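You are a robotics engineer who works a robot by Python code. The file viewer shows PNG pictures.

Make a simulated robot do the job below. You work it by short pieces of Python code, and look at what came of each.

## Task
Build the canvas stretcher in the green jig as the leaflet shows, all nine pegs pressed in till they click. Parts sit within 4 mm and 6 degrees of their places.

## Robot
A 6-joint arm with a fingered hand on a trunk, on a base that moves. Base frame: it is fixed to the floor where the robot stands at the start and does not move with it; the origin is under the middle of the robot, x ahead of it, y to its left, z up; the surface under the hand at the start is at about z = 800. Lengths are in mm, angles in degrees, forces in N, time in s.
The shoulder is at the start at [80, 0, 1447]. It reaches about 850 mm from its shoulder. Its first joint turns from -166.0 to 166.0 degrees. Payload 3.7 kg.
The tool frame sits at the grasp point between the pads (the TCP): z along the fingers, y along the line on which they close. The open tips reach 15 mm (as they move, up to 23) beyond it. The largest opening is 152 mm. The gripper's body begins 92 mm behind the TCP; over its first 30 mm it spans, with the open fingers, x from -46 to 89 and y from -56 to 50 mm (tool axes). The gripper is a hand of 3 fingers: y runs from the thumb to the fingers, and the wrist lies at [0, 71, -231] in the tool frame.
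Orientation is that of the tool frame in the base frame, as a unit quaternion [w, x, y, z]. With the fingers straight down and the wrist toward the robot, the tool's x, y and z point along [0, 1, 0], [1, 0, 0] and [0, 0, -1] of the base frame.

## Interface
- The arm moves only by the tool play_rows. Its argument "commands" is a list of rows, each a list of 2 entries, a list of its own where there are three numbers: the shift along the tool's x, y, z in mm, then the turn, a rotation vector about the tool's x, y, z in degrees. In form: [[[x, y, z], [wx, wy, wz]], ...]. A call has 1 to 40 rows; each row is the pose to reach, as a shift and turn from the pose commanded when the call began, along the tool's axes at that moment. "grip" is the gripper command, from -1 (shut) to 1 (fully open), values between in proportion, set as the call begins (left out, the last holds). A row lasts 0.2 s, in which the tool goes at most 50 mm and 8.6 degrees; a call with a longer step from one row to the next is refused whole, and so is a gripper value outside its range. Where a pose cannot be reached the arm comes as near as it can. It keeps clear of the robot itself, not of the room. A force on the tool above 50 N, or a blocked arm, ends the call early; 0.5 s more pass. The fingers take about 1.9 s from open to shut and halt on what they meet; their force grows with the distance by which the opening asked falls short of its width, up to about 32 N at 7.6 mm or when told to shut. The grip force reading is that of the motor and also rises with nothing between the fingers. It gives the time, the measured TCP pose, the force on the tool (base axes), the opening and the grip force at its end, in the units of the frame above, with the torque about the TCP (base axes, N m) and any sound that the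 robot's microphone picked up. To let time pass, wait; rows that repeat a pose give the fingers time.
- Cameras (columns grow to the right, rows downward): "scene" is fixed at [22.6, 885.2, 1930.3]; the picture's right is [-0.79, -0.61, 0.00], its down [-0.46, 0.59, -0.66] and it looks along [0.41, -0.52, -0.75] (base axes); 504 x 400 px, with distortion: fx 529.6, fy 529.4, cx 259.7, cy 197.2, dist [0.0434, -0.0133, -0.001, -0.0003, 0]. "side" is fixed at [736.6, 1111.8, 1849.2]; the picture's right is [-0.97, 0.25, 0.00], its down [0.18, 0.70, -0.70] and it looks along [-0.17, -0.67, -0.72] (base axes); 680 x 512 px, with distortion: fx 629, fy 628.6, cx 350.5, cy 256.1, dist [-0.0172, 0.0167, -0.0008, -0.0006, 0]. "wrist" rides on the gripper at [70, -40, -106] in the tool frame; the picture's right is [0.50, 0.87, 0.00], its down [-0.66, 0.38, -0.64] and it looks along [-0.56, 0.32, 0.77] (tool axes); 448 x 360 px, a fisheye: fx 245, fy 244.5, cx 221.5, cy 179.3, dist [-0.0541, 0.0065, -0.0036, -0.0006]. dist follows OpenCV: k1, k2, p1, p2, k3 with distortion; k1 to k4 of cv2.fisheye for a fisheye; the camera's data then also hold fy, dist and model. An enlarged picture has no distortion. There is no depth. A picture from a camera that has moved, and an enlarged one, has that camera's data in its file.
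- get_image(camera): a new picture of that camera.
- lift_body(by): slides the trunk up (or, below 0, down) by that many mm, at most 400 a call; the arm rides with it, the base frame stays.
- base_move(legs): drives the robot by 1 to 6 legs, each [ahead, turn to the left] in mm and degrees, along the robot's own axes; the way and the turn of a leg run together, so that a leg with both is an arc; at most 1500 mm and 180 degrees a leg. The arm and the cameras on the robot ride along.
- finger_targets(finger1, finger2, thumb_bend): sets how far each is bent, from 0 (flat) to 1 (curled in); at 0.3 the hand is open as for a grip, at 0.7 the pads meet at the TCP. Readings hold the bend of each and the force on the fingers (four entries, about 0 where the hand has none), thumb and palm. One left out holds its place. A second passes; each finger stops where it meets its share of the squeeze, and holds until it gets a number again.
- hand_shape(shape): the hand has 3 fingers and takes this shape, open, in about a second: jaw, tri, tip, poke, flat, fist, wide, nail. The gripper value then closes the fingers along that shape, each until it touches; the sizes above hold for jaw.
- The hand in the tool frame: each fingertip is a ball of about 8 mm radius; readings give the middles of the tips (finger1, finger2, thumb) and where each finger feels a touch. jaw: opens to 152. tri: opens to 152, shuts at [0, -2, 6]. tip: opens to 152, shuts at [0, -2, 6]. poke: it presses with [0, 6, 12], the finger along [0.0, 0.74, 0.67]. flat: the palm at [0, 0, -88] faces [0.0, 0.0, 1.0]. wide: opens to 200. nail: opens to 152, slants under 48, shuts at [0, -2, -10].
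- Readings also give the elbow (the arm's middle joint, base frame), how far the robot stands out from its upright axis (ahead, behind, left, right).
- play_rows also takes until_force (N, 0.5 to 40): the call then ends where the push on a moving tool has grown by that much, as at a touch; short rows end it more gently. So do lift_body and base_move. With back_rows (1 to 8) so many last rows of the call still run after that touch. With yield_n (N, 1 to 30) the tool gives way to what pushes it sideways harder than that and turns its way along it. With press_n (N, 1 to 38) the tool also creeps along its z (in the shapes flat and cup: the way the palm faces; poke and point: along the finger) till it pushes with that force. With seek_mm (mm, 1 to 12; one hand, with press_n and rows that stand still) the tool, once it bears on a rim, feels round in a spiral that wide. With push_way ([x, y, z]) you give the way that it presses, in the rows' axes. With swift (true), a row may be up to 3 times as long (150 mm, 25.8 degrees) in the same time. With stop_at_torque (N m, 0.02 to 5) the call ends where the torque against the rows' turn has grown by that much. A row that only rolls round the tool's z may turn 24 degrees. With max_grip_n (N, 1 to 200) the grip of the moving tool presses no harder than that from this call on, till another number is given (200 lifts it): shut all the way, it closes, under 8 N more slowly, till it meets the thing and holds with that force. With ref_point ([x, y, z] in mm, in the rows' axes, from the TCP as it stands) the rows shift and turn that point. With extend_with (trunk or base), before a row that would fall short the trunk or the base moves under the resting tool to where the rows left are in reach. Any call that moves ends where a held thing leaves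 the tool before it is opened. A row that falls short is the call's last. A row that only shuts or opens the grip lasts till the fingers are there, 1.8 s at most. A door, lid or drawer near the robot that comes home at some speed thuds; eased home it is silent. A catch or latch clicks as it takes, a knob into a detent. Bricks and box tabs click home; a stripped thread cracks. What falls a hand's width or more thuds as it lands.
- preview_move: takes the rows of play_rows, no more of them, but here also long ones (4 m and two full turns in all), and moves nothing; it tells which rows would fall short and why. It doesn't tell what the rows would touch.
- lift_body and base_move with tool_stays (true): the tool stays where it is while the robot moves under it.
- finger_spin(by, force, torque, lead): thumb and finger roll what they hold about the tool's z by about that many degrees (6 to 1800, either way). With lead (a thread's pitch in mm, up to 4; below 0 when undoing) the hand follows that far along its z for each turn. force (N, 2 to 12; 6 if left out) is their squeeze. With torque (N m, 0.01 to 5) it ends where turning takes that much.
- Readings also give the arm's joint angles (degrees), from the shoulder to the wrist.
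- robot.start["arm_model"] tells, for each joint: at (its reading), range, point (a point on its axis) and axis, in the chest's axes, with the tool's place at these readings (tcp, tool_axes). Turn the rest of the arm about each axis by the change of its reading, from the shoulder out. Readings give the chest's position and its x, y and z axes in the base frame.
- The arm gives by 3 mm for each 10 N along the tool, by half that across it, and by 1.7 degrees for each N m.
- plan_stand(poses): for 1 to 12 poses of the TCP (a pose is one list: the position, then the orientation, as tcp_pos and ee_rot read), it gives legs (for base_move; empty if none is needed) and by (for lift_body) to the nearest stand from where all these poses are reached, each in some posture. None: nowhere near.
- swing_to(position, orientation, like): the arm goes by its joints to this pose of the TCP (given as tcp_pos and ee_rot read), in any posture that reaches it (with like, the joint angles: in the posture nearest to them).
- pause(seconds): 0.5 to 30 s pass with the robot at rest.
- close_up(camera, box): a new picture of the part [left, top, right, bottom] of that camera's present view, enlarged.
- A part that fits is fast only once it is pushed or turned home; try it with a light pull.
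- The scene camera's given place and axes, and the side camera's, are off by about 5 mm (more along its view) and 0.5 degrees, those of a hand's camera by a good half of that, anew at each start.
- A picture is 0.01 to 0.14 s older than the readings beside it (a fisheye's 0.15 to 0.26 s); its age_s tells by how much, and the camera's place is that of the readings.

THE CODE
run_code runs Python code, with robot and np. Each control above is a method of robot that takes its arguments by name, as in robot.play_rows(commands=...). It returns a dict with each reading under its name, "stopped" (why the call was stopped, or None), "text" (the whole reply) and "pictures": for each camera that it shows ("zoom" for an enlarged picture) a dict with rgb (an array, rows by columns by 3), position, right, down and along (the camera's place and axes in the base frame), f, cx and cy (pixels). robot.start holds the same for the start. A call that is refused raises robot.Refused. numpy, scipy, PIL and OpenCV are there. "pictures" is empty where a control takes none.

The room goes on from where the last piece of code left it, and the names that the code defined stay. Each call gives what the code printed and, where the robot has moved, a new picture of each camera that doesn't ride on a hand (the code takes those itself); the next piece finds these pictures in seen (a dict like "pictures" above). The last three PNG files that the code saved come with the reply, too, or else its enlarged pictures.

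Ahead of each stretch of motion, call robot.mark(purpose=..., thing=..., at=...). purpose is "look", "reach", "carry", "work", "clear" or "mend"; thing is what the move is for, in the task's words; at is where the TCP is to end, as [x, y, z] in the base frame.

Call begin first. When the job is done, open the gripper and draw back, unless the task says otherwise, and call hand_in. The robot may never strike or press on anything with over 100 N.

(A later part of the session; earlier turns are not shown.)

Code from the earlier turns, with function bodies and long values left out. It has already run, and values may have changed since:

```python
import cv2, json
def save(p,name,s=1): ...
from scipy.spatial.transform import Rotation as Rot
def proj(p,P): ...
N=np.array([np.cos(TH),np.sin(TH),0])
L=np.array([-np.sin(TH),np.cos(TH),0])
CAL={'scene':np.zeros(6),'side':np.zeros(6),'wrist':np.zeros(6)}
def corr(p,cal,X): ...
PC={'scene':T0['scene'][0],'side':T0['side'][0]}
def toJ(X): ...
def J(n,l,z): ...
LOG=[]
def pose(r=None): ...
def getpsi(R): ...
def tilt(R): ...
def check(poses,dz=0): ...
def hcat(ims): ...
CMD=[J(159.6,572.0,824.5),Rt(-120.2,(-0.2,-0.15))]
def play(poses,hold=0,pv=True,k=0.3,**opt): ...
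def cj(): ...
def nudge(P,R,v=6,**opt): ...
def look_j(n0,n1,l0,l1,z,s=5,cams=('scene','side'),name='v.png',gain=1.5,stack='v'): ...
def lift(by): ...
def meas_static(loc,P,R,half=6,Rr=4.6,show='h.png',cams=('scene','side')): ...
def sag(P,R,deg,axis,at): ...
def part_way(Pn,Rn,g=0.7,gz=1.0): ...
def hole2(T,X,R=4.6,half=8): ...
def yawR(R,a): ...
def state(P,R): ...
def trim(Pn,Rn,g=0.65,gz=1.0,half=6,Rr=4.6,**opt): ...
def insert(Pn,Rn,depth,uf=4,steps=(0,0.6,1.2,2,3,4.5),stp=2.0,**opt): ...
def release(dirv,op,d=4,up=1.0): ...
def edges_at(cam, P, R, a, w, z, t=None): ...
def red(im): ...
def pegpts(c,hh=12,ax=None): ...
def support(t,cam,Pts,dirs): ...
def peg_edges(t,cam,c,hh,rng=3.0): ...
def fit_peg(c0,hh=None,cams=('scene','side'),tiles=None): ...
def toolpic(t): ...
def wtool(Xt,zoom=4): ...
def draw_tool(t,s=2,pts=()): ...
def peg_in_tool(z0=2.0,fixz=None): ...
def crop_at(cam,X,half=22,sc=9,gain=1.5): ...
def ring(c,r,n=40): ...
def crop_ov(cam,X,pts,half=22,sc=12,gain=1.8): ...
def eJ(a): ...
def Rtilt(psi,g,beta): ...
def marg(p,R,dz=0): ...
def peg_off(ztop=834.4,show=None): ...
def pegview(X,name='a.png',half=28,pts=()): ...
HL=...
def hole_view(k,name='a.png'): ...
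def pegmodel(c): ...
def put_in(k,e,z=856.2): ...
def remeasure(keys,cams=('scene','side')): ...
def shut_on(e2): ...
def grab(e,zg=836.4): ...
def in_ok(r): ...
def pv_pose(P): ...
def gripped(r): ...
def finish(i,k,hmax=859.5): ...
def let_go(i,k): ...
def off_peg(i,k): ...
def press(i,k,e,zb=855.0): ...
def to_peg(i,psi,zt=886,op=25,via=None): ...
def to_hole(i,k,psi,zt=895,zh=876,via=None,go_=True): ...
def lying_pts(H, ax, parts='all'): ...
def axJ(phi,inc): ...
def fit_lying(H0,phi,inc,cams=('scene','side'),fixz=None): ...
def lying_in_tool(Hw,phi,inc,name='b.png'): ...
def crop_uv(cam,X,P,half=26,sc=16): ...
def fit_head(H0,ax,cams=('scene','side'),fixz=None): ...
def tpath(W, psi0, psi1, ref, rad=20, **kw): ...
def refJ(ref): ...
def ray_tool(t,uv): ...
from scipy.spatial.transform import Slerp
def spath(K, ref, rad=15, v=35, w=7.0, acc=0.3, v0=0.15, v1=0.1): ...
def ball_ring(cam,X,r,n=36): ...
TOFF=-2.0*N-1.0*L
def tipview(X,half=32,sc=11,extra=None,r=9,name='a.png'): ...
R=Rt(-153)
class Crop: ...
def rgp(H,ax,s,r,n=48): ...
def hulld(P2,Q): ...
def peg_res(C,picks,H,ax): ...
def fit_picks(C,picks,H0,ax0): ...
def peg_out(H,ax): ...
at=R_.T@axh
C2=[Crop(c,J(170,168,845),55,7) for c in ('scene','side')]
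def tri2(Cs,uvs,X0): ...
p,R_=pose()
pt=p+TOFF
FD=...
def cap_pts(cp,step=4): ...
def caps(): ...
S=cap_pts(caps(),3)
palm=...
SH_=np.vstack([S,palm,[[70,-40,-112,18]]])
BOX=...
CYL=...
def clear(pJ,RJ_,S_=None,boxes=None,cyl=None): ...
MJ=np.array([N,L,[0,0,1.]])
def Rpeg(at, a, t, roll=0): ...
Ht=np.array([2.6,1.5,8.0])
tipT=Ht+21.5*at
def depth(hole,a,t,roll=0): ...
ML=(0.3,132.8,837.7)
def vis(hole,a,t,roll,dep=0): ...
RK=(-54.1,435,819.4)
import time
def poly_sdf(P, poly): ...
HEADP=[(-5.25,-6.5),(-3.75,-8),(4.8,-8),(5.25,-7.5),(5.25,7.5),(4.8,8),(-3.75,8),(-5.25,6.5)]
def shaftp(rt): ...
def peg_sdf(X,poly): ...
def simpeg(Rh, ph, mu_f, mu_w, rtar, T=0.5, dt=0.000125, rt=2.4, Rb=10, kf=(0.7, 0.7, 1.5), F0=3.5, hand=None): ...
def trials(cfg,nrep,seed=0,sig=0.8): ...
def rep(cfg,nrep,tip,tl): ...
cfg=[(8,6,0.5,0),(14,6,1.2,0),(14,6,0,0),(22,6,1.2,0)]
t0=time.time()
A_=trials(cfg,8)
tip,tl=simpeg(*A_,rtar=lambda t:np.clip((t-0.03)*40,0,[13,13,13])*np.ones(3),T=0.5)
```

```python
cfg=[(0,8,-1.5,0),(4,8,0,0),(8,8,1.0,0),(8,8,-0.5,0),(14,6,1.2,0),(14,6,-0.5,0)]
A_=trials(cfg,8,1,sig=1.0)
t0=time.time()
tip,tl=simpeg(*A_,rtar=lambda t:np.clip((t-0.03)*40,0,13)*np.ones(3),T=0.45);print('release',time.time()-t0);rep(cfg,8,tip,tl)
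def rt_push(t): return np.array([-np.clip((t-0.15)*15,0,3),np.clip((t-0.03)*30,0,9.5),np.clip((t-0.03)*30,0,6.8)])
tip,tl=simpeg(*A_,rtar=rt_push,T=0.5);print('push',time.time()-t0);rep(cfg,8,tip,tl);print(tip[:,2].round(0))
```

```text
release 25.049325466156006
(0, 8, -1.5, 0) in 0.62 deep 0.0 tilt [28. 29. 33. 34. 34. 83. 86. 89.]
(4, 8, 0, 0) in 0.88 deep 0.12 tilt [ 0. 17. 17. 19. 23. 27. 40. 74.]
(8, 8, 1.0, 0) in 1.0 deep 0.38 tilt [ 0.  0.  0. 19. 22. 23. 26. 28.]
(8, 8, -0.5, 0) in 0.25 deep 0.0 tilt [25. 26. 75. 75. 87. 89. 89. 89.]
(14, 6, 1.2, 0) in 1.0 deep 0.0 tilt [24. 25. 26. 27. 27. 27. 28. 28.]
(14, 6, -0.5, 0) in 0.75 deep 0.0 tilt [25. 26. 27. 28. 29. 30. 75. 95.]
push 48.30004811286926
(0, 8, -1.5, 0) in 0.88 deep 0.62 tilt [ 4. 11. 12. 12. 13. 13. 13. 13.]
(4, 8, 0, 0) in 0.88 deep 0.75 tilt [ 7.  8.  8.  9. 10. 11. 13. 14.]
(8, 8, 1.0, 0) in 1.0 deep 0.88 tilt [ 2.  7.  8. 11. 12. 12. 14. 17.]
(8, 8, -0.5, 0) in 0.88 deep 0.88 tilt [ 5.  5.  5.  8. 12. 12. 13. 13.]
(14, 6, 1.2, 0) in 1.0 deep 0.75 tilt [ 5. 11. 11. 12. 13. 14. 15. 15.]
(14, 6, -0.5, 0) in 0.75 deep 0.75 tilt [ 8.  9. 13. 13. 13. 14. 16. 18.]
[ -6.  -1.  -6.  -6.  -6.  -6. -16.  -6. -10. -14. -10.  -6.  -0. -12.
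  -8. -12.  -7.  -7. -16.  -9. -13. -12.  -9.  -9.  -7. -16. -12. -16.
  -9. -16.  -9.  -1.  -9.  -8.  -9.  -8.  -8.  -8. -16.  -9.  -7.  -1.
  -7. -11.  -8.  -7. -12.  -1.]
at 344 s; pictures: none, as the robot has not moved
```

```python
def visf(hole,a,t,roll,dep=-6):
    Rw=MJ@Rpeg(at,a,t,roll);pJ=np.array(hole)-[0,0,dep]-Rw@tipT;X=pJ+SH_[:,:3]@Rw.T;out=[]
    for cam in ('scene','side'):
        d=toJ(PC[cam]['position'])-hole;d/=np.linalg.norm(d);o=[]
        for pts in (np.vstack([rgp(Ht,at,-4,8,24),rgp(Ht,at,4.8,8,24)]),np.vstack([rgp(Ht,at,18.5,4,16),rgp(Ht,at,21.5,2.4,16)])):
            Q=pJ+pts@Rw.T;v=X[None]-Q[:,None];s=np.maximum(v@d,0);o.append(((np.linalg.norm(v-s[...,None]*d,axis=2)-SH_[:,3]).min(1)>-0.3).mean().round(2))
        out.append(o)
    return np.array(out).ravel()
for a in (80,85,90,95,100,105,110,115,120,125,130,155,160,165,170,175,180):
    print(a,[(visf(np.array(ML),a,t,7).tolist(),depth(ML,a,t,7)[0]) for t in (9,13)],[check([(J(2,133,856),Rpeg(at,a,11,7))],dz)[0] for dz in (-50,0,50)])
```

```text
80 [([0.73, 0.12, 0.0, 0.0], 1.2), ([0.73, 0.12, 0.0, 0.0], 1.5)] [16.8, 8.4, -1.2]
85 [([0.73, 0.22, 0.0, 0.0], 1.2), ([0.73, 0.25, 0.0, 0.0], 1.5)] [20.2, 11.9, 2.3]
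90 [([0.73, 0.38, 0.0, 0.0], 1.2), ([0.62, 0.0, 0.0, 0.0], 1.5)] [23.9, 15.7, 6.1]
95 [([0.6, 0.0, 0.0, 0.0], 1.2), ([0.29, 0.0, 0.0, 0.0], 1.5)] [27.9, 19.7, 10.1]
100 [([0.29, 0.0, 0.21, 0.0], 1.2), ([0.06, 0.0, 0.0, 0.0], 1.5)] [32.4, 24.4, 14.7]
105 [([0.06, 0.0, 0.48, 0.0], 1.2), ([0.0, 0.0, 0.19, 0.0], 1.5)] [32.6, 29.8, 20.0]
110 [([0.0, 0.0, 0.31, 0.28], 1.2), ([0.0, 0.0, 0.15, 0.03], 1.5)] [30.5, 36.5, 26.7]
115 [([0.0, 0.0, 0.04, 0.0], 1.2), ([0.0, 0.0, 0.0, 0.53], 1.5)] [28.7, 35.6, 26.8]
120 [([0.0, 0.0, 0.08, 0.0], 1.2), ([0.0, 0.0, 0.0, 0.0], 1.5)] [27.2, 31.1, 21.6]
125 [([0.0, 0.0, 0.42, 0.0], -2.0), ([0.0, 0.0, 0.15, 0.0], 0.2)] [26.0, 27.6, 17.5]
130 [([0.04, 0.0, 0.69, 0.16], -6.4), ([0.0, 0.0, 0.46, 0.06], -4.2)] [25.1, 26.3, 16.0]
155 [([0.5, 0.0, 0.62, 0.0], -5.8), ([0.08, 0.0, 0.67, 0.0], -3.1)] [25.7, 37.2, 44.5]
160 [([0.58, 0.0, 0.62, 0.0], 1.2), ([0.12, 0.0, 0.65, 0.0], 1.5)] [26.8, 38.3, 46.2]
165 [([0.71, 0.06, 0.58, 0.0], 1.2), ([0.44, 0.0, 0.6, 0.0], 1.5)] [27.5, 34.3, 40.8]
170 [([0.67, 0.22, 0.6, 0.0], 1.2), ([0.67, 0.06, 0.58, 0.0], 1.5)] [20.9, 27.6, 34.2]
175 [([0.65, 0.16, 0.65, 0.12], 1.2), ([0.71, 0.16, 0.58, 0.0], 1.5)] [14.8, 21.6, 28.4]
180 [([0.65, 0.09, 0.62, 0.19], 1.2), ([0.69, 0.12, 0.65, 0.16], 1.5)] [9.4, 16.2, 23.2]
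at 344 s; pictures: none, as the robot has not moved
```

```python
w0=wtool(Ht);c=cj()
Pp=[(J(c[0],c[1]+d_,z),R) for z,d_ in ((818.5,0),(823,0.3),(831,1),(841,2),(851,3),(859,3.5))]
robot.mark(purpose='mend',thing='red peg, to the last hole',at=Pp[-1][0].round(1).tolist())
r=play(Pp)
print(r['fingertips'],r.get('touch'))
w1=wtool(Ht)
save(hcat([draw_tool(w_,2,peg_out(Ht,at))[200:700,150:700] for w_ in (w0,w1)]),'b.png',1.3)
p,R_=pose();C=[Crop(c_,p+TOFF+R_@Ht,24,14) for c_ in ('scene','side')]
save(hcat([c_.ov(peg_out(p+TOFF+R_@Ht,R_@at)) for c_ in C]),'a.png')
```

```text
t 345.3 J [165.61 172.75 858.4 ] psi -153.14 tilt [-0.13 -0.19] F [-0.5, 0.6, -0.3] M [-0.01, 0.01, -0.03] open 12.6 grip 4.9 [3.5, 3.9, 0.0, 0.0, 3.3, 0.1] chest 1371.2 q [24.6, 22.7, 0.0, 79.1, 28.4, -73.2, 133.3] STOP None {'touch': [[7.2, 4.9, 7.8], [-8.0, 5.5, 6.6], [0.2, -7.0, 7.0]], "joints allow a turn about the tool's z of": [30.0, -100.0]}
   err [ 0.11  2.85 -0.6 ]
[[13.1, 7.4, 5.6], [-12.3, 7.2, 6.2], [0.6, -13.6, 6.7]] [[7.2, 4.9, 7.8], [-8.0, 5.5, 6.6], [0.2, -7.0, 7.0]]
at 345 s; pictures: scene, side, b.png, a.png
```

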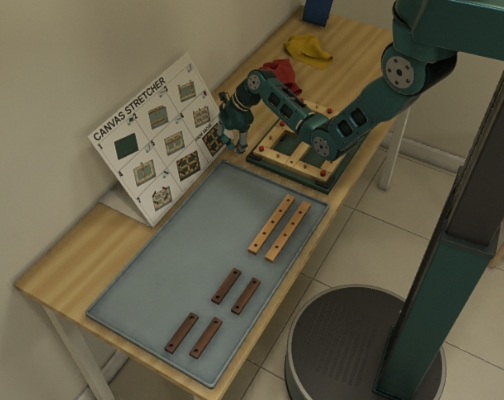

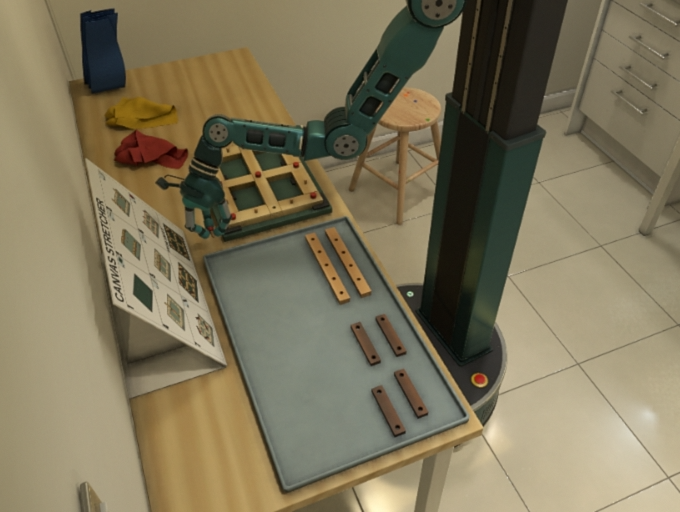

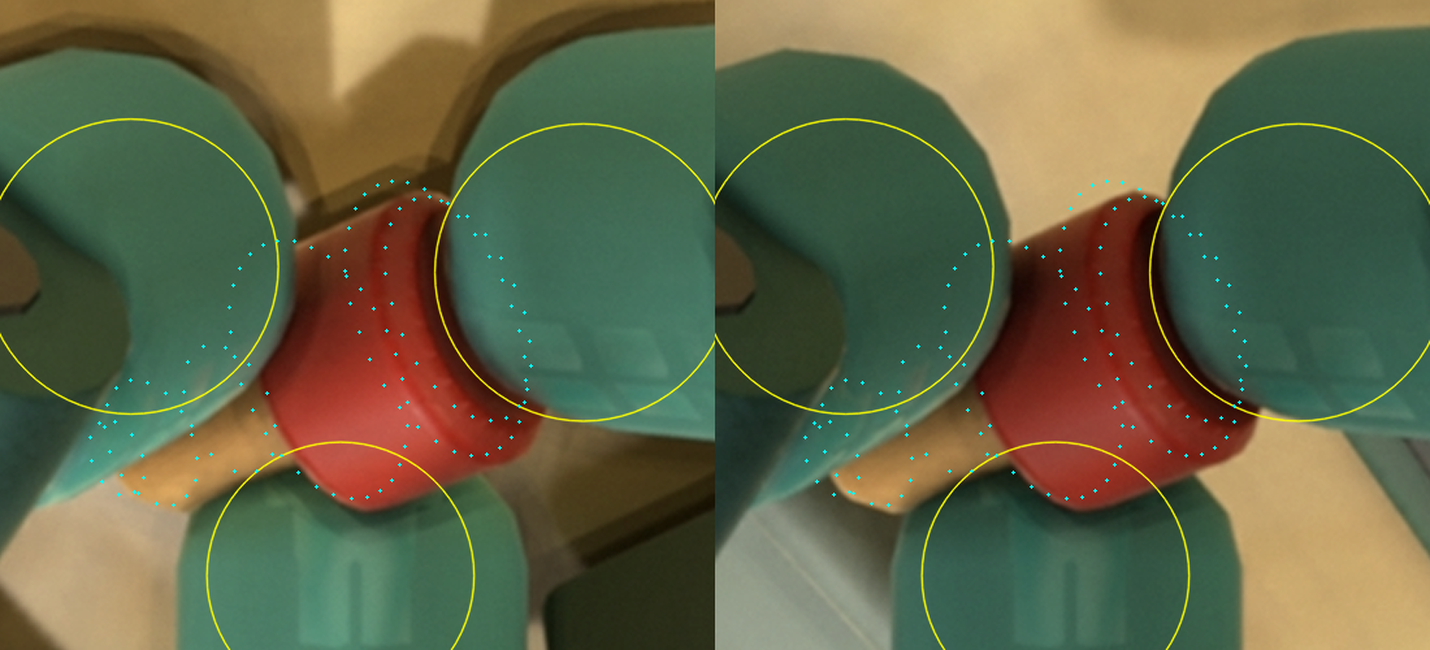

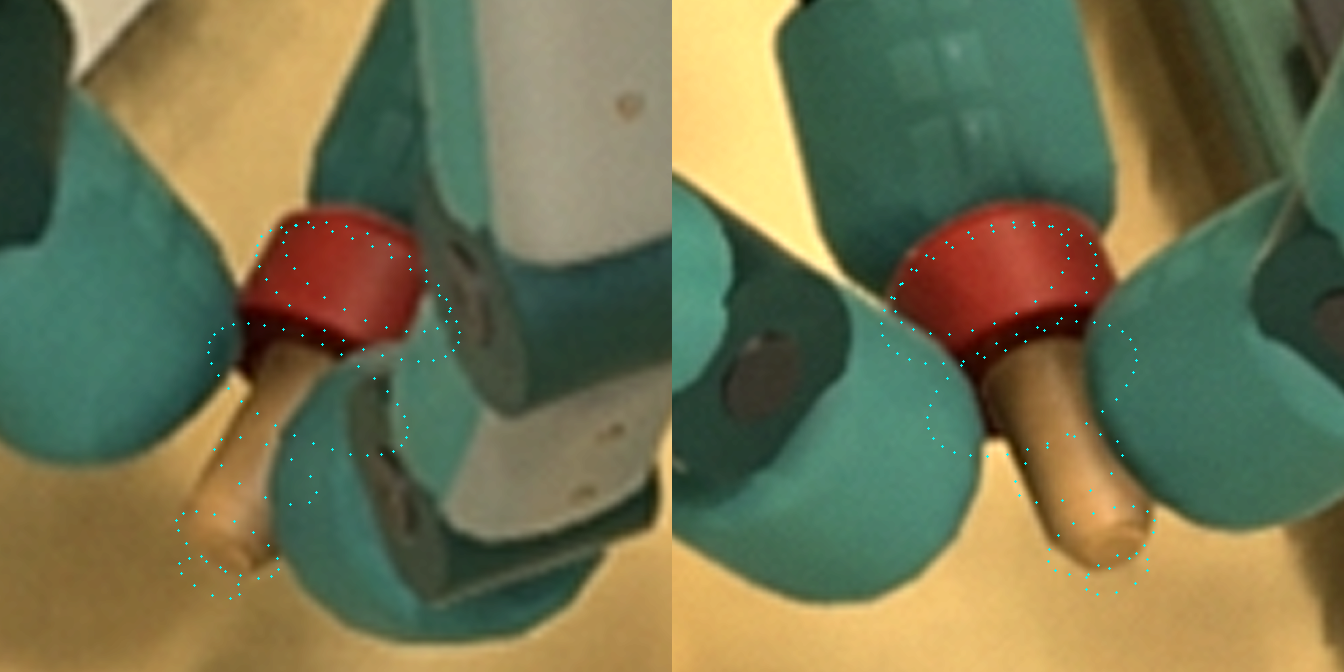

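```python
picks=[dict(head=[(275,228),(295,210),(335,203),(375,212),(410,232),(255,270)],rear=[(240,313),(270,311),(310,320),(350,340)],shaft=[(240,400),(215,450),(192,500),(197,545),(225,568),(250,571),(268,555)]),
 dict(head=[(218,280),(245,242),(290,213),(345,202),(395,212),(425,240),(440,272)],rear=[(295,352),(330,327),(380,311),(410,310)],shaft=[(325,420),(350,475),(375,530),(400,558),(425,570),(460,558),(476,530)])]
Hh,axh=fit_picks(C,picks,p+TOFF+R_@Ht,R_@at)
print(R_.T@(Hh-TOFF-p),R_.T@(Hh-TOFF-CMD[0]),R_.T@axh,at)
save(hcat([c_.ov(peg_out(Hh,axh)) for c_ in C]),'a.png')
at=(at+R_.T@axh)/2;at/=np.linalg.norm(at);Ht=np.array([2.9,1.8,7.9]);tipT=Ht+21.5*at
RI=Rpeg(at,172,11,6);print(getpsi(RI),tilt(RI),depth(ML,172,11,6))
print(remeasure.__doc__,HL)
```

```text
H [162.98 167.5  851.05] phi 95.1 inc 15.3 tip [161.13 188.16 845.38] res [-0.2  0.1  0.3  0.2  0.  -0.3 -0.2 -0.3 -0.3 -0.3  0.3  0.2 -0.1 -0.4
 -0.7 -0.5 -0.8  0.   0.1  0.1 -0.  -0.2 -0.1 -0.1 -0.7 -0.5 -0.6 -0.7
 -0.2 -0.2 -0.2 -0.1 -0.2 -0.3 -0.2]
[3.48298367 2.49873035 7.35884222] [1.7361136  1.52650726 7.77446038] [-0.89694593 -0.35692279  0.26094852] [-0.89412165 -0.35197178  0.27687964]
-72.69886229345734 [-12.12327825 -62.38988584] (0.7, (np.int64(2), np.int64(34)))
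None {'FL': (100.9, 133.8), 'FM': (101.23, 0.98), 'FR': (100.78, -131.03), 'ML': (0.33, 132.79), 'MM': (-1.76, 0.8), 'MR': (-0.71, -131.42), 'NL': (-101.2, 133.8), 'NM': (-101.9, 1.08), 'NR': (-103.3, -130.65)}
at 345 s; pictures: a.png
```

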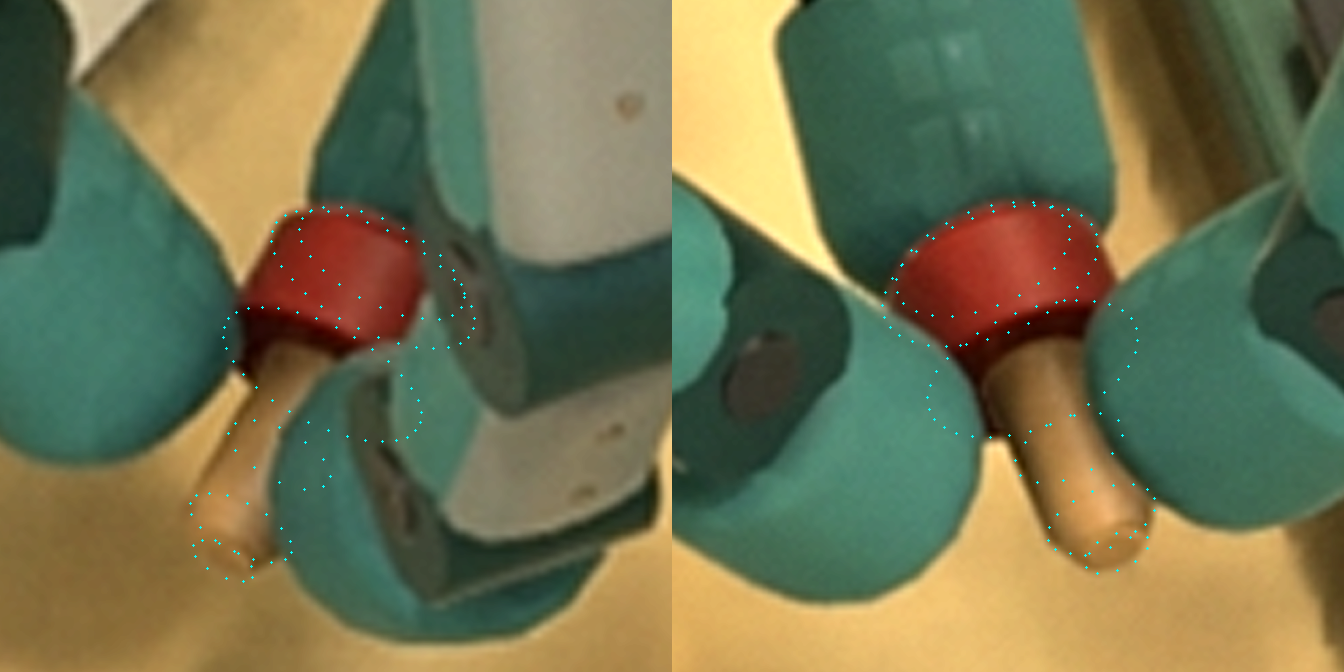

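```python
remeasure(['ML'])
R0c=CMD[1].copy();s0=refJ(tipT);print(s0)
Rm_=Slerp([0,1],Rot.from_matrix([R0c,RI]))
hx,hy=HL['ML'][0]+2,HL['ML'][1]+1
K=[(s0,R0c),((140,190,880),Rm_(0.12).as_matrix()),((50,160,885),Rm_(0.7).as_matrix()),((hx,hy,872),RI),((hx,hy,845),RI)]
Pp=spath(K,tipT,rad=18,v=35,w=7.0)
print(len(Pp));print(check(Pp))
for p_,Rr_ in Pp:
    cl=clear(toJ(p_+TOFF),MJ@Rr_);print(toJ(p_+Rr_@tipT).round(0),round(cl[0],1),cl[1:],marg(p_,Rr_)[1].round(0))
print(pv_pose(Pp))
```

```text
ML (0.33, 132.79) {'scene': [0.31, 132.83], 'side': [0.34, 132.8]}
[163.32159027 187.96257571 845.12399415]
18
[39.6, 37.7, 34.9, 33.7, 33.5, 33.5, 33.8, 32.0, 29.6, 27.8, 26.7, 26.4, 27.0, 28.2, 24.5, 21.7, 22.0, 23.1]
[159. 188. 851.] 26.2 (np.int64(7), np.int64(34)) [ 25.  22.   0.  82.  28. -75. 132.]
[152. 189. 862.] 35.2 (np.int64(7), np.int64(34)) [ 24.  20.   0.  88.  28. -77. 131.]
[141. 189. 874.] 43.3 (np.int64(0), np.int64(34)) [ 24.  17.   0.  95.  28. -80. 127.]
[130. 187. 880.] 45.0 (np.int64(14), np.int64(34)) [ 24.  13.   0. 101.  28. -81. 121.]
[120. 183. 881.] 42.1 (np.int64(14), np.int64(34)) [ 25.  10.   0. 105.  29. -82. 115.]
[109. 180. 882.] 40.4 (np.int64(14), np.int64(34)) [ 25.   6.   0. 109.  30. -81. 108.]
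[ 99. 176. 882.] 40.5 (np.int64(14), np.int64(34)) [ 26.   3.   0. 112.  32. -81. 100.]
[ 88. 173. 883.] 42.5 (np.int64(14), np.int64(34)) [ 28.  -1.   0. 115.  34. -81.  92.]
[ 78. 169. 883.] 40.8 (np.int64(22), np.int64(35)) [ 30.  -4.   0. 117.  36. -81.  83.]
[ 68. 166. 884.] 37.2 (np.int64(22), np.int64(34)) [ 32.  -8.   0. 119.  38. -81.  73.]
[ 57. 162. 884.] 35.1 (np.int64(22), np.int64(34)) [ 35. -11.   0. 120.  41. -81.  63.]
[ 47. 158. 883.] 33.9 (np.int64(22), np.int64(34)) [ 40. -14.   0. 121.  44. -82.  52.]
[ 36. 152. 881.] 33.6 (np.int64(22), np.int64(34)) [ 45. -16.   0. 120.  47. -84.  40.]
[ 25. 146. 878.] 35.3 (np.int64(22), np.int64(34)) [ 50. -17.   0. 119.  49. -87.  27.]
[ 15. 141. 875.] 34.2 (np.int64(24), np.int64(46)) [ 57. -18.   0. 116.  51. -90.  14.]
[  6. 136. 868.] 27.5 (np.int64(24), np.int64(44)) [ 62. -18.   0. 113.  52. -93.   3.]
[  2. 134. 853.] 16.1 (np.int64(2), np.int64(34)) [ 64. -18.   0. 109.  52. -93.  -3.]
[  2. 134. 845.] 8.0 (np.int64(2), np.int64(34)) [ 64. -18.   0. 107.  52. -92.  -5.]
(True, 'every row is in reach\nfingertips at the last pose, as now bent (base frame): [[632.0, -51.0, 878.0], [622.0, -62.0, 858.0], [624.0, -39.0, 859.0]]')
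at 345 s; pictures: scene, side, 1859_zoom.png, 1860_zoom.png
```

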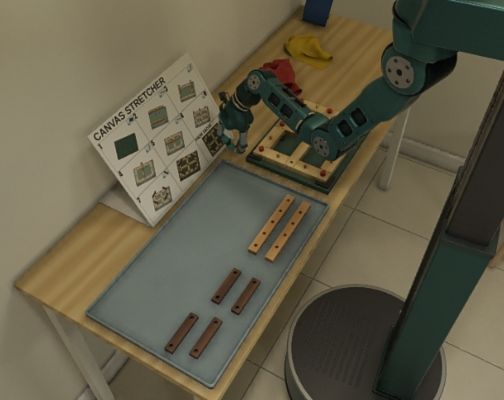

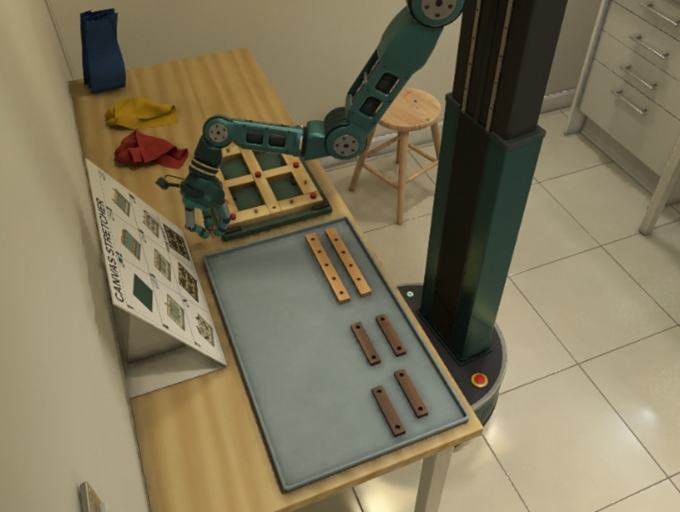

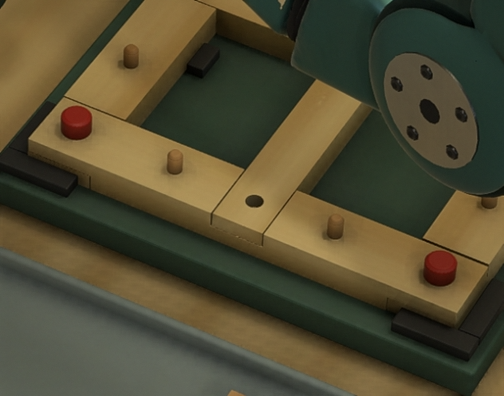

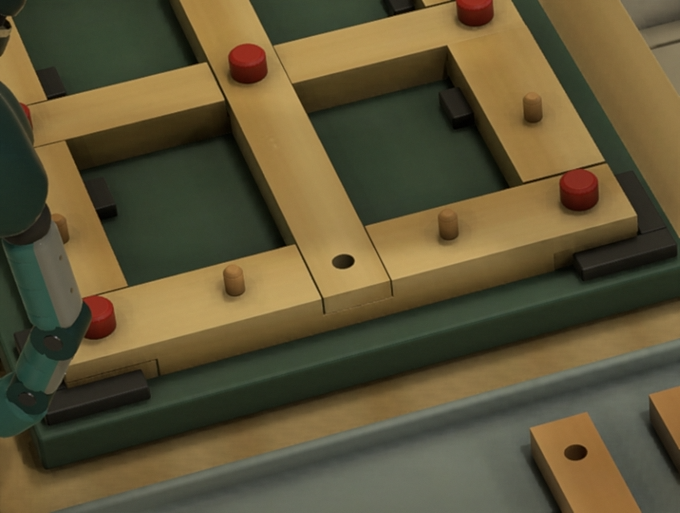

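```python
robot.mark(purpose='mend',thing='red peg, to the last hole',at=Pp[-1][0].round(1).tolist())
r=play(Pp)
print(r['fingertips'],r.get('touch'))
w2=wtool(Ht)
save(hcat([draw_tool(w_,2,peg_out(Ht,at))[200:800,100:700] for w_ in (w1,w2)]),'b.png',1.2)
p,R_=pose();print(Rot.from_matrix(R_@RI.T).as_rotvec(degrees=True),toJ(p+TOFF+R_@tipT))
C=[Crop(c_,p+TOFF+R_@Ht-[0,0,8],24,15) for c_ in ('scene','side')]
save(hcat([c_.ov(np.vstack([peg_out(p+TOFF+R_@Ht,R_@at),rgp(J(*ML),np.array([0,0,1.]),0,4.6,24)])) for c_ in C]),'a.png')
```

```text
t 349.4 J [ -2.42 136.48 867.5 ] psi -72.73 tilt [-11.7  -62.36] F [0.7, -0.3, 0.0] M [0.02, -0.01, 0.0] open 12.6 grip 4.4 [3.1, 3.8, 0.0, 0.0, 2.6, 0.0] chest 1371.2 q [64.3, -17.3, 0.0, 107.4, 52.1, -92.7, -4.4] STOP None {'touch': [[7.4, 4.9, 7.1], [-7.1, 5.4, 6.8], [0.5, -7.6, 6.2]], "joints allow a turn about the tool's z of": [130.0, -70.0]}
   err [-0.73 -0.79  1.04]
[[13.1, 7.4, 5.6], [-12.3, 7.2, 6.2], [0.5, -13.8, 6.4]] [[7.4, 4.9, 7.1], [-7.1, 5.4, 6.8], [0.5, -7.6, 6.2]]
[0.36354041 0.08836406 0.19409583] [-4.01837634e-01  1.32178077e+02  8.46018367e+02]
at 349 s; pictures: scene, side, b.png, a.png
```

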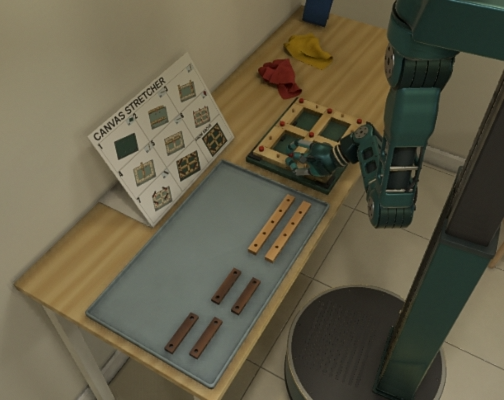

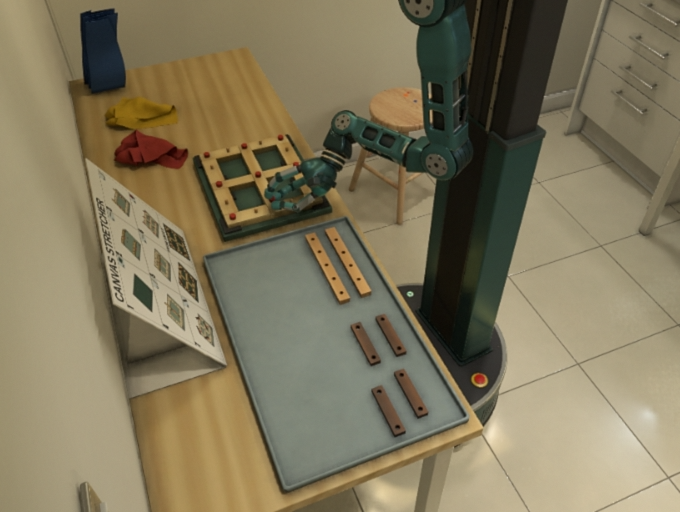

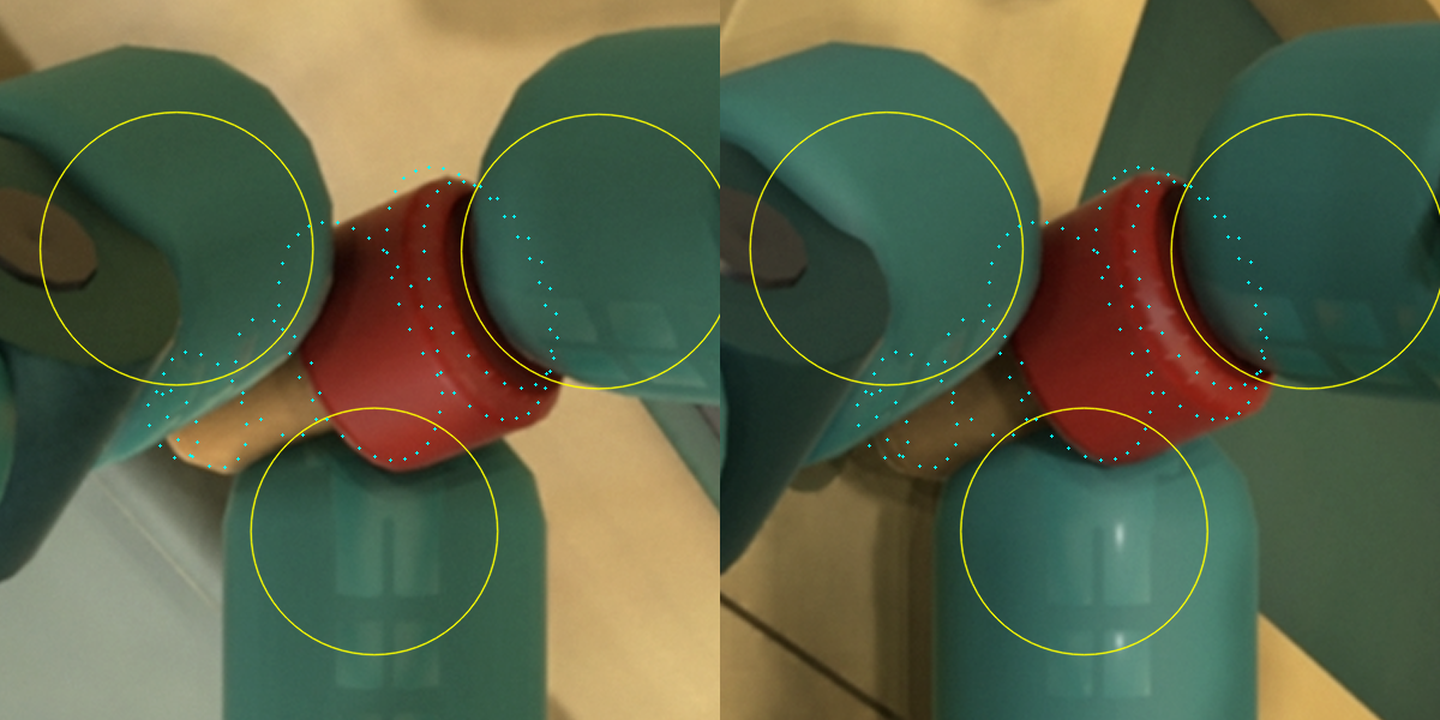

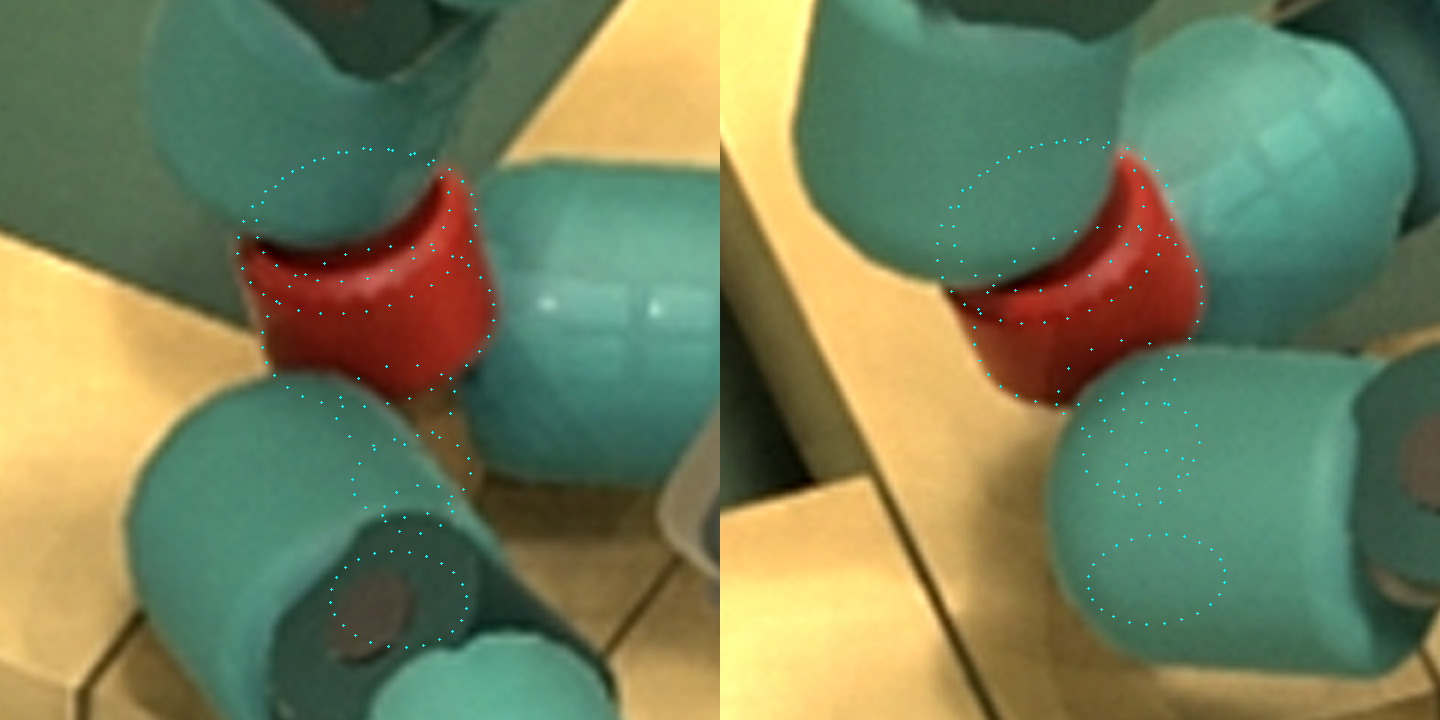

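```python
picks=[dict(head=[(238,245),(249,300),(262,350),(452,172),(472,205),(487,265),(495,310),(480,355),(440,385),(400,400)],shaft=[(460,415),(472,455),(477,490)]),
 dict(head=[(225,295),(245,340),(265,380),(300,402),(340,407),(402,148),(435,178),(465,235),(485,290),(478,330)])]
Hh,axh=fit_picks(C,picks,p+TOFF+R_@Ht,R_@at);print(R_.T@axh,at,toJ(p+TOFF+R_@Ht))
Cb=[Crop(c_,p+TOFF+R_@Ht-[0,0,8],16,22,2.6) for c_ in ('scene','side')]
save(hcat([c_.ov(peg_out(Hh,axh)) for c_ in Cb]),'a.png')
wz=wtool(tipT,6);hT=R_.T@(J(*ML)-TOFF-p)
im=draw_tool(wz,2,np.vstack([peg_out(Ht,at),rgp(hT,R_.T@np.array([0,0,1.]),0,4.6,40)]));save(np.clip(im*1.5,0,255),'b.png')
```

```text
H [  4.   133.43 866.47] phi -176.3 inc 75.0 tip [ -1.55 133.07 845.71] res [-0.  -0.1 -0.1  0.1 -0.1 -0.1 -0.2  0.1 -0.  -0.1 -0.1  0.   0.1 -0.
  0.1  0.2  0.  -0.   0.2 -0.1  0.   0.   0.2]
[-0.89264926 -0.40018506  0.20743482] [-0.89556584 -0.35445997  0.2689237 ] [  3.97625985 133.67017715 867.01493554]
at 349 s; pictures: a.png, b.png
```

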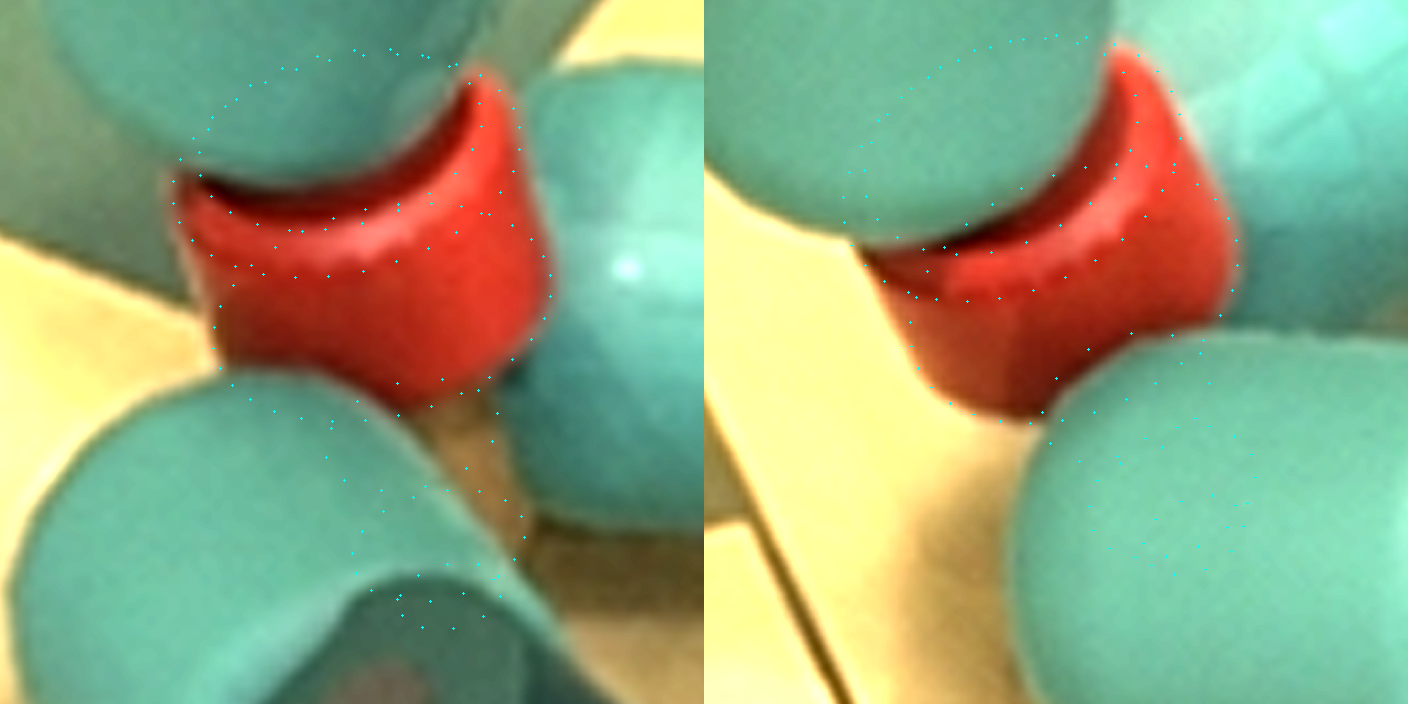

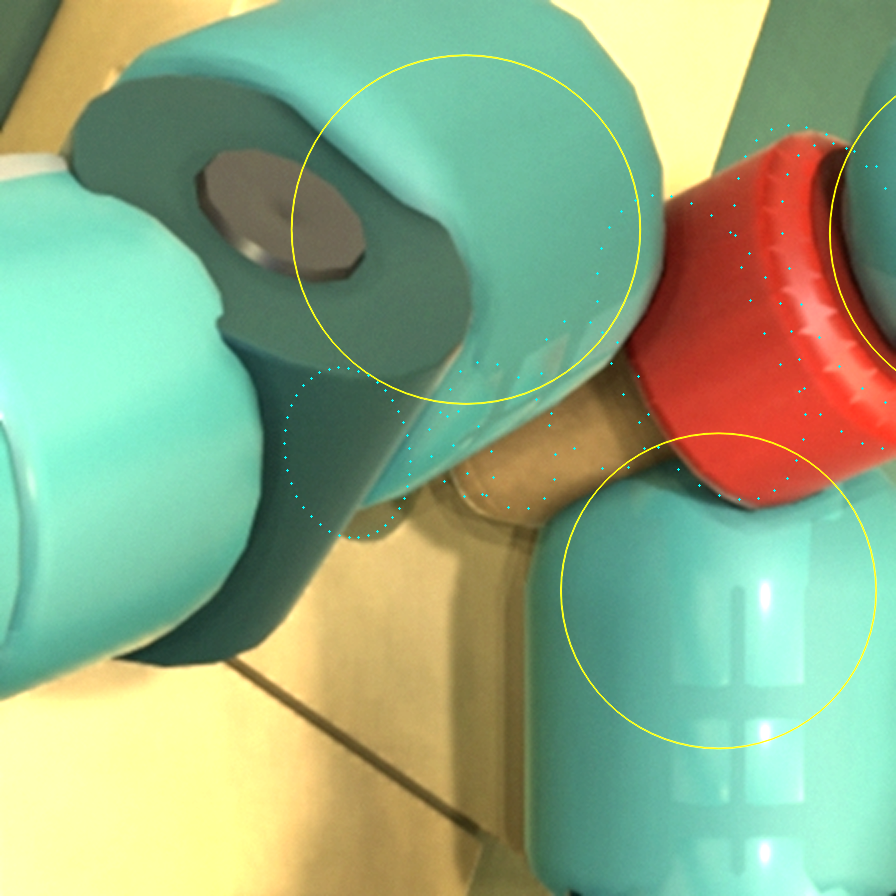

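```python
def redc(c_):
    f=c_.im.astype(float);v=(f[...,0]-1.6*f[...,1]-0.3*f[...,2])/(f.sum(-1)+30);m=np.clip((v-0.0)/0.12,0,1);m=cv2.GaussianBlur(m,(0,0),2)
    nl,lab=cv2.connectedComponents((m>0.3).astype(np.uint8));cn=c_.n//2;yy,xx=np.mgrid[:c_.n,:c_.n]
    best=max(range(1,nl),key=lambda i:((lab==i)*np.exp(-((xx-cn)**2+(yy-cn)**2)/(2*(6*c_.sc)**2))).sum());k_=cv2.dilate((lab==best).astype(np.uint8),np.ones((9,9)))*m
    return np.array([(k_*xx).sum(),(k_*yy).sum()])/k_.sum(),k_.sum()/c_.sc**2
def red3(X):
    Cs=[Crop(c_,X,18,12,1.6) for c_ in ('scene','side')];u=[redc(c_) for c_ in Cs];Xr,e=tri2(Cs,[a for a,b in u],X);print('   areas',[round(b,1) for a,b in u],'res mm',(e/12).round(2));return Xr
Xr0=red3(Hh);tip0=J(-1.2,132.7,845.8);dT=tip0-Xr0;dH=Hh-Xr0
mv=1.8*N+0.1*L
p0=CMD[0].copy();Pp=[(p0+mv*f+[0,0,dz],RI) for f,dz in ((0.6,-1.5),(1,-3.5),(1,-5.3),(1,-6.2))]
robot.mark(purpose='mend',thing='red peg, into the last hole',at=Pp[-1][0].round(1).tolist())
r=play(Pp,k=0)
Xr=red3(Hh+mv-[0,0,6.2]);print('tip',toJ(Xr+dT).round(2),'hole',ML)
Cb=[Crop(c_,Xr+dH-[0,0,6],22,16,2.2) for c_ in ('scene','side')]
save(hcat([c_.ov(np.vstack([peg_out(Xr+dH,axh),rgp(J(*ML),np.array([0,0,1.]),0,4.6,24)])) for c_ in Cb]),'a.png')
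p,R_=pose();wz=wtool(tipT,6);hT=R_.T@(J(*ML)-TOFF-p)
im=draw_tool(wz,2,np.vstack([rgp(hT,R_.T@np.array([0,0,1.]),0,4.6,40)]));save(np.clip(im*1.6,0,255),'b.png')
```

```text
areas [np.float64(143.5), np.float64(126.8)] res mm [-0.09  0.53 -0.24 -0.48]
t 350.4 J [-3.5000e-01  1.3468e+02  8.6070e+02] psi -72.27 tilt [-11.93 -62.6 ] F [0.3, 0.2, 0.1] M [-0.01, -0.02, -0.01] open 13.0 grip 3.7 [3.4, 3.6, 0.1, 0.1, 3.3, 0.0] chest 1371.2 q [63.9, -17.1, 0.0, 105.7, 52.0, -91.2, -5.7] STOP None {'touch': [[7.2, 4.8, 6.9], [-7.0, 6.0, 7.9], [0.4, -7.5, 5.8]], "joints allow a turn about the tool's z of": [130.0, -70.0]}
   err [-0.24 -2.45  0.13]
   areas [np.float64(138.3), np.float64(120.1)] res mm [-0.07  0.43 -0.19 -0.39]
tip [4.6000e-01 1.3160e+02 8.3884e+02] hole (0.3, 132.8, 837.7)
at 350 s; pictures: scene, side, a.png, b.png
```

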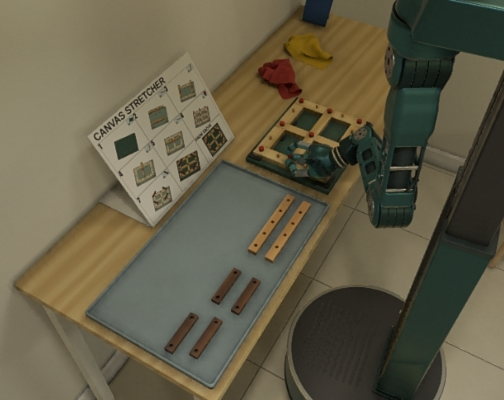

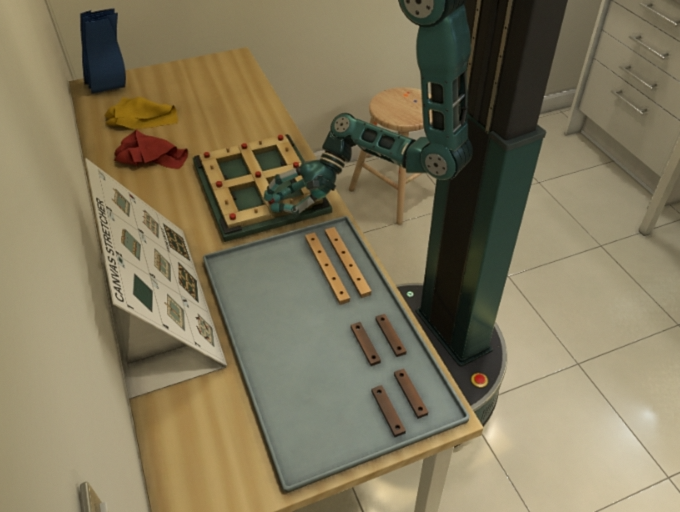

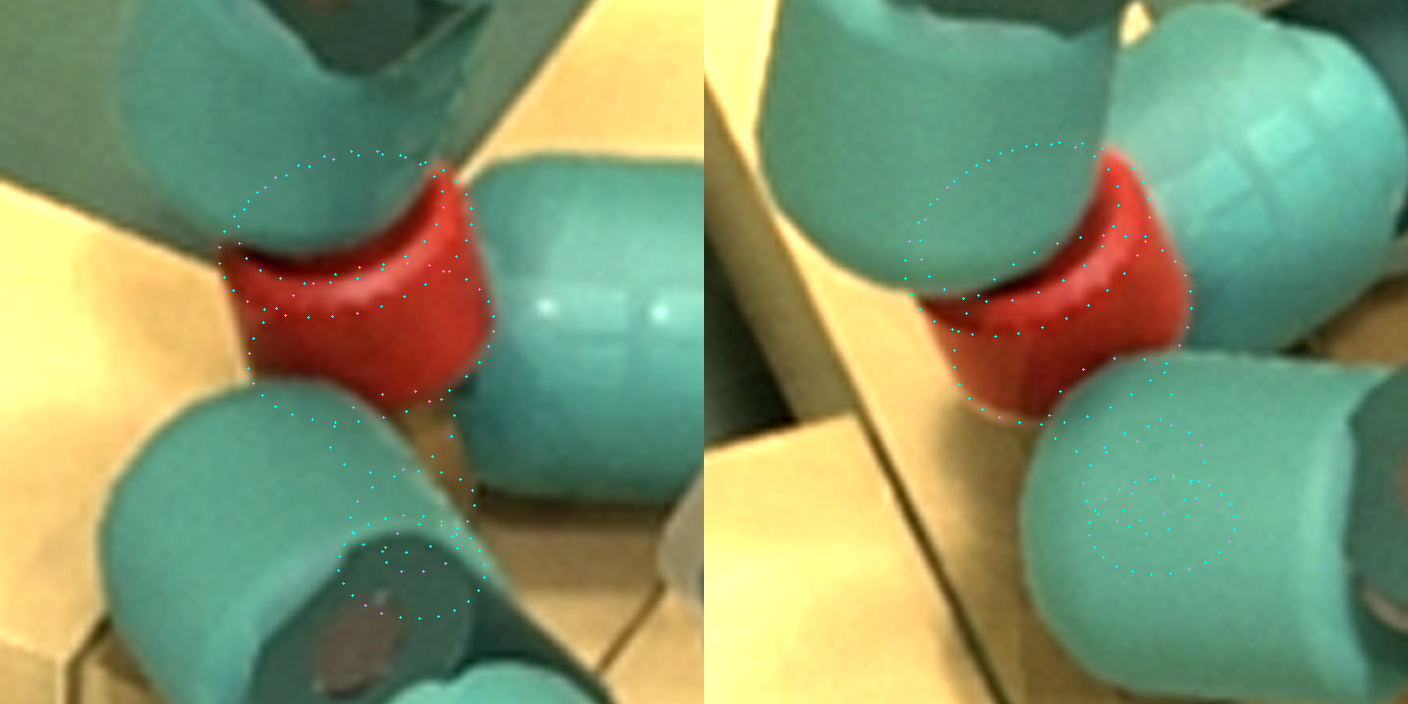

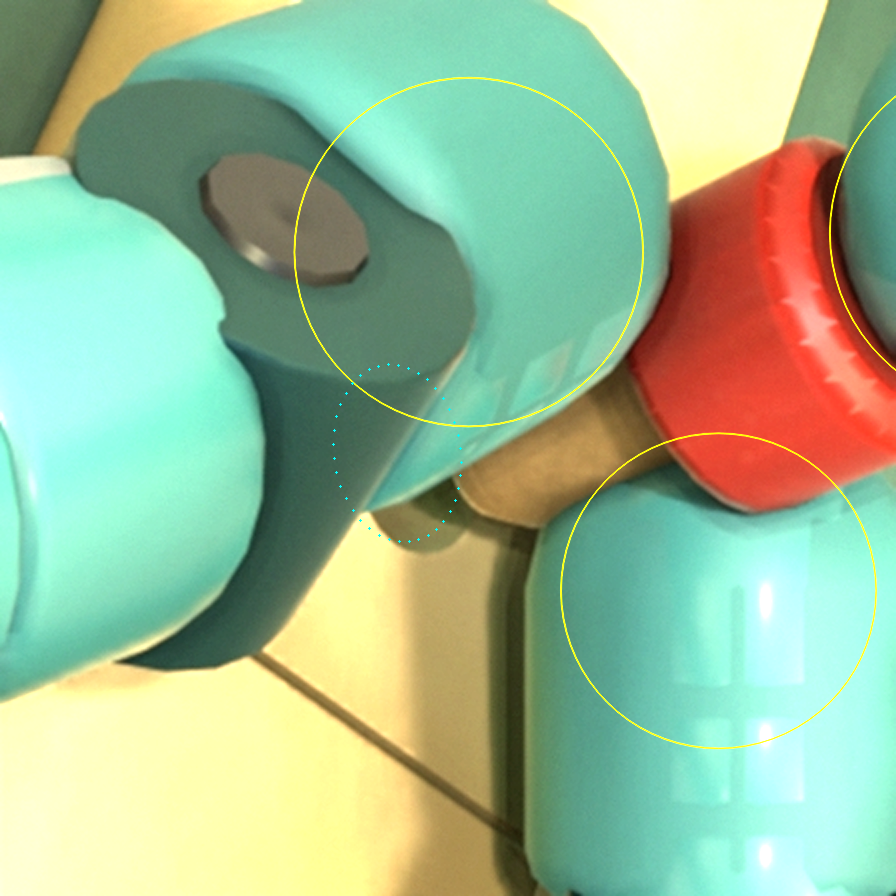

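```python
class WCrop:
    # wrist picture in the tool frame; px takes tool-frame points
    def __init__(s,Xt,zoom=6,s_=2,gain=1.8):
        s.t=wtool(Xt,zoom);s.s=s_;s.im=cv2.resize(np.clip(s.t['rgb']*gain,0,255).astype(np.uint8),None,fx=s_,fy=s_,interpolation=cv2.INTER_CUBIC)
        s.sc=s.t['f']/((np.array(Xt)-s.t['position'])@s.t['along'])*s_
    def px(s,X): return (proj(s.t,corr(s.t,CAL['wrist'],np.atleast_2d(np.array(X,float))))+0.5)*s.s-0.5
    ov=Crop.ov
Wc=WCrop(Ht+9*at,6,3,1.7);print(Wc.sc,Wc.im.shape)
save(Wc.im[200:900],'b.png')
Cb=[Crop(c_,Xr+dH-[0,0,5],16,22,2.2) for c_ in ('scene','side')]
save(hcat([c_.im for c_ in Cb]),'a.png')
```

```text
29.822785098801177 (1344, 1344, 3)
at 350 s; pictures: b.png, a.png
```

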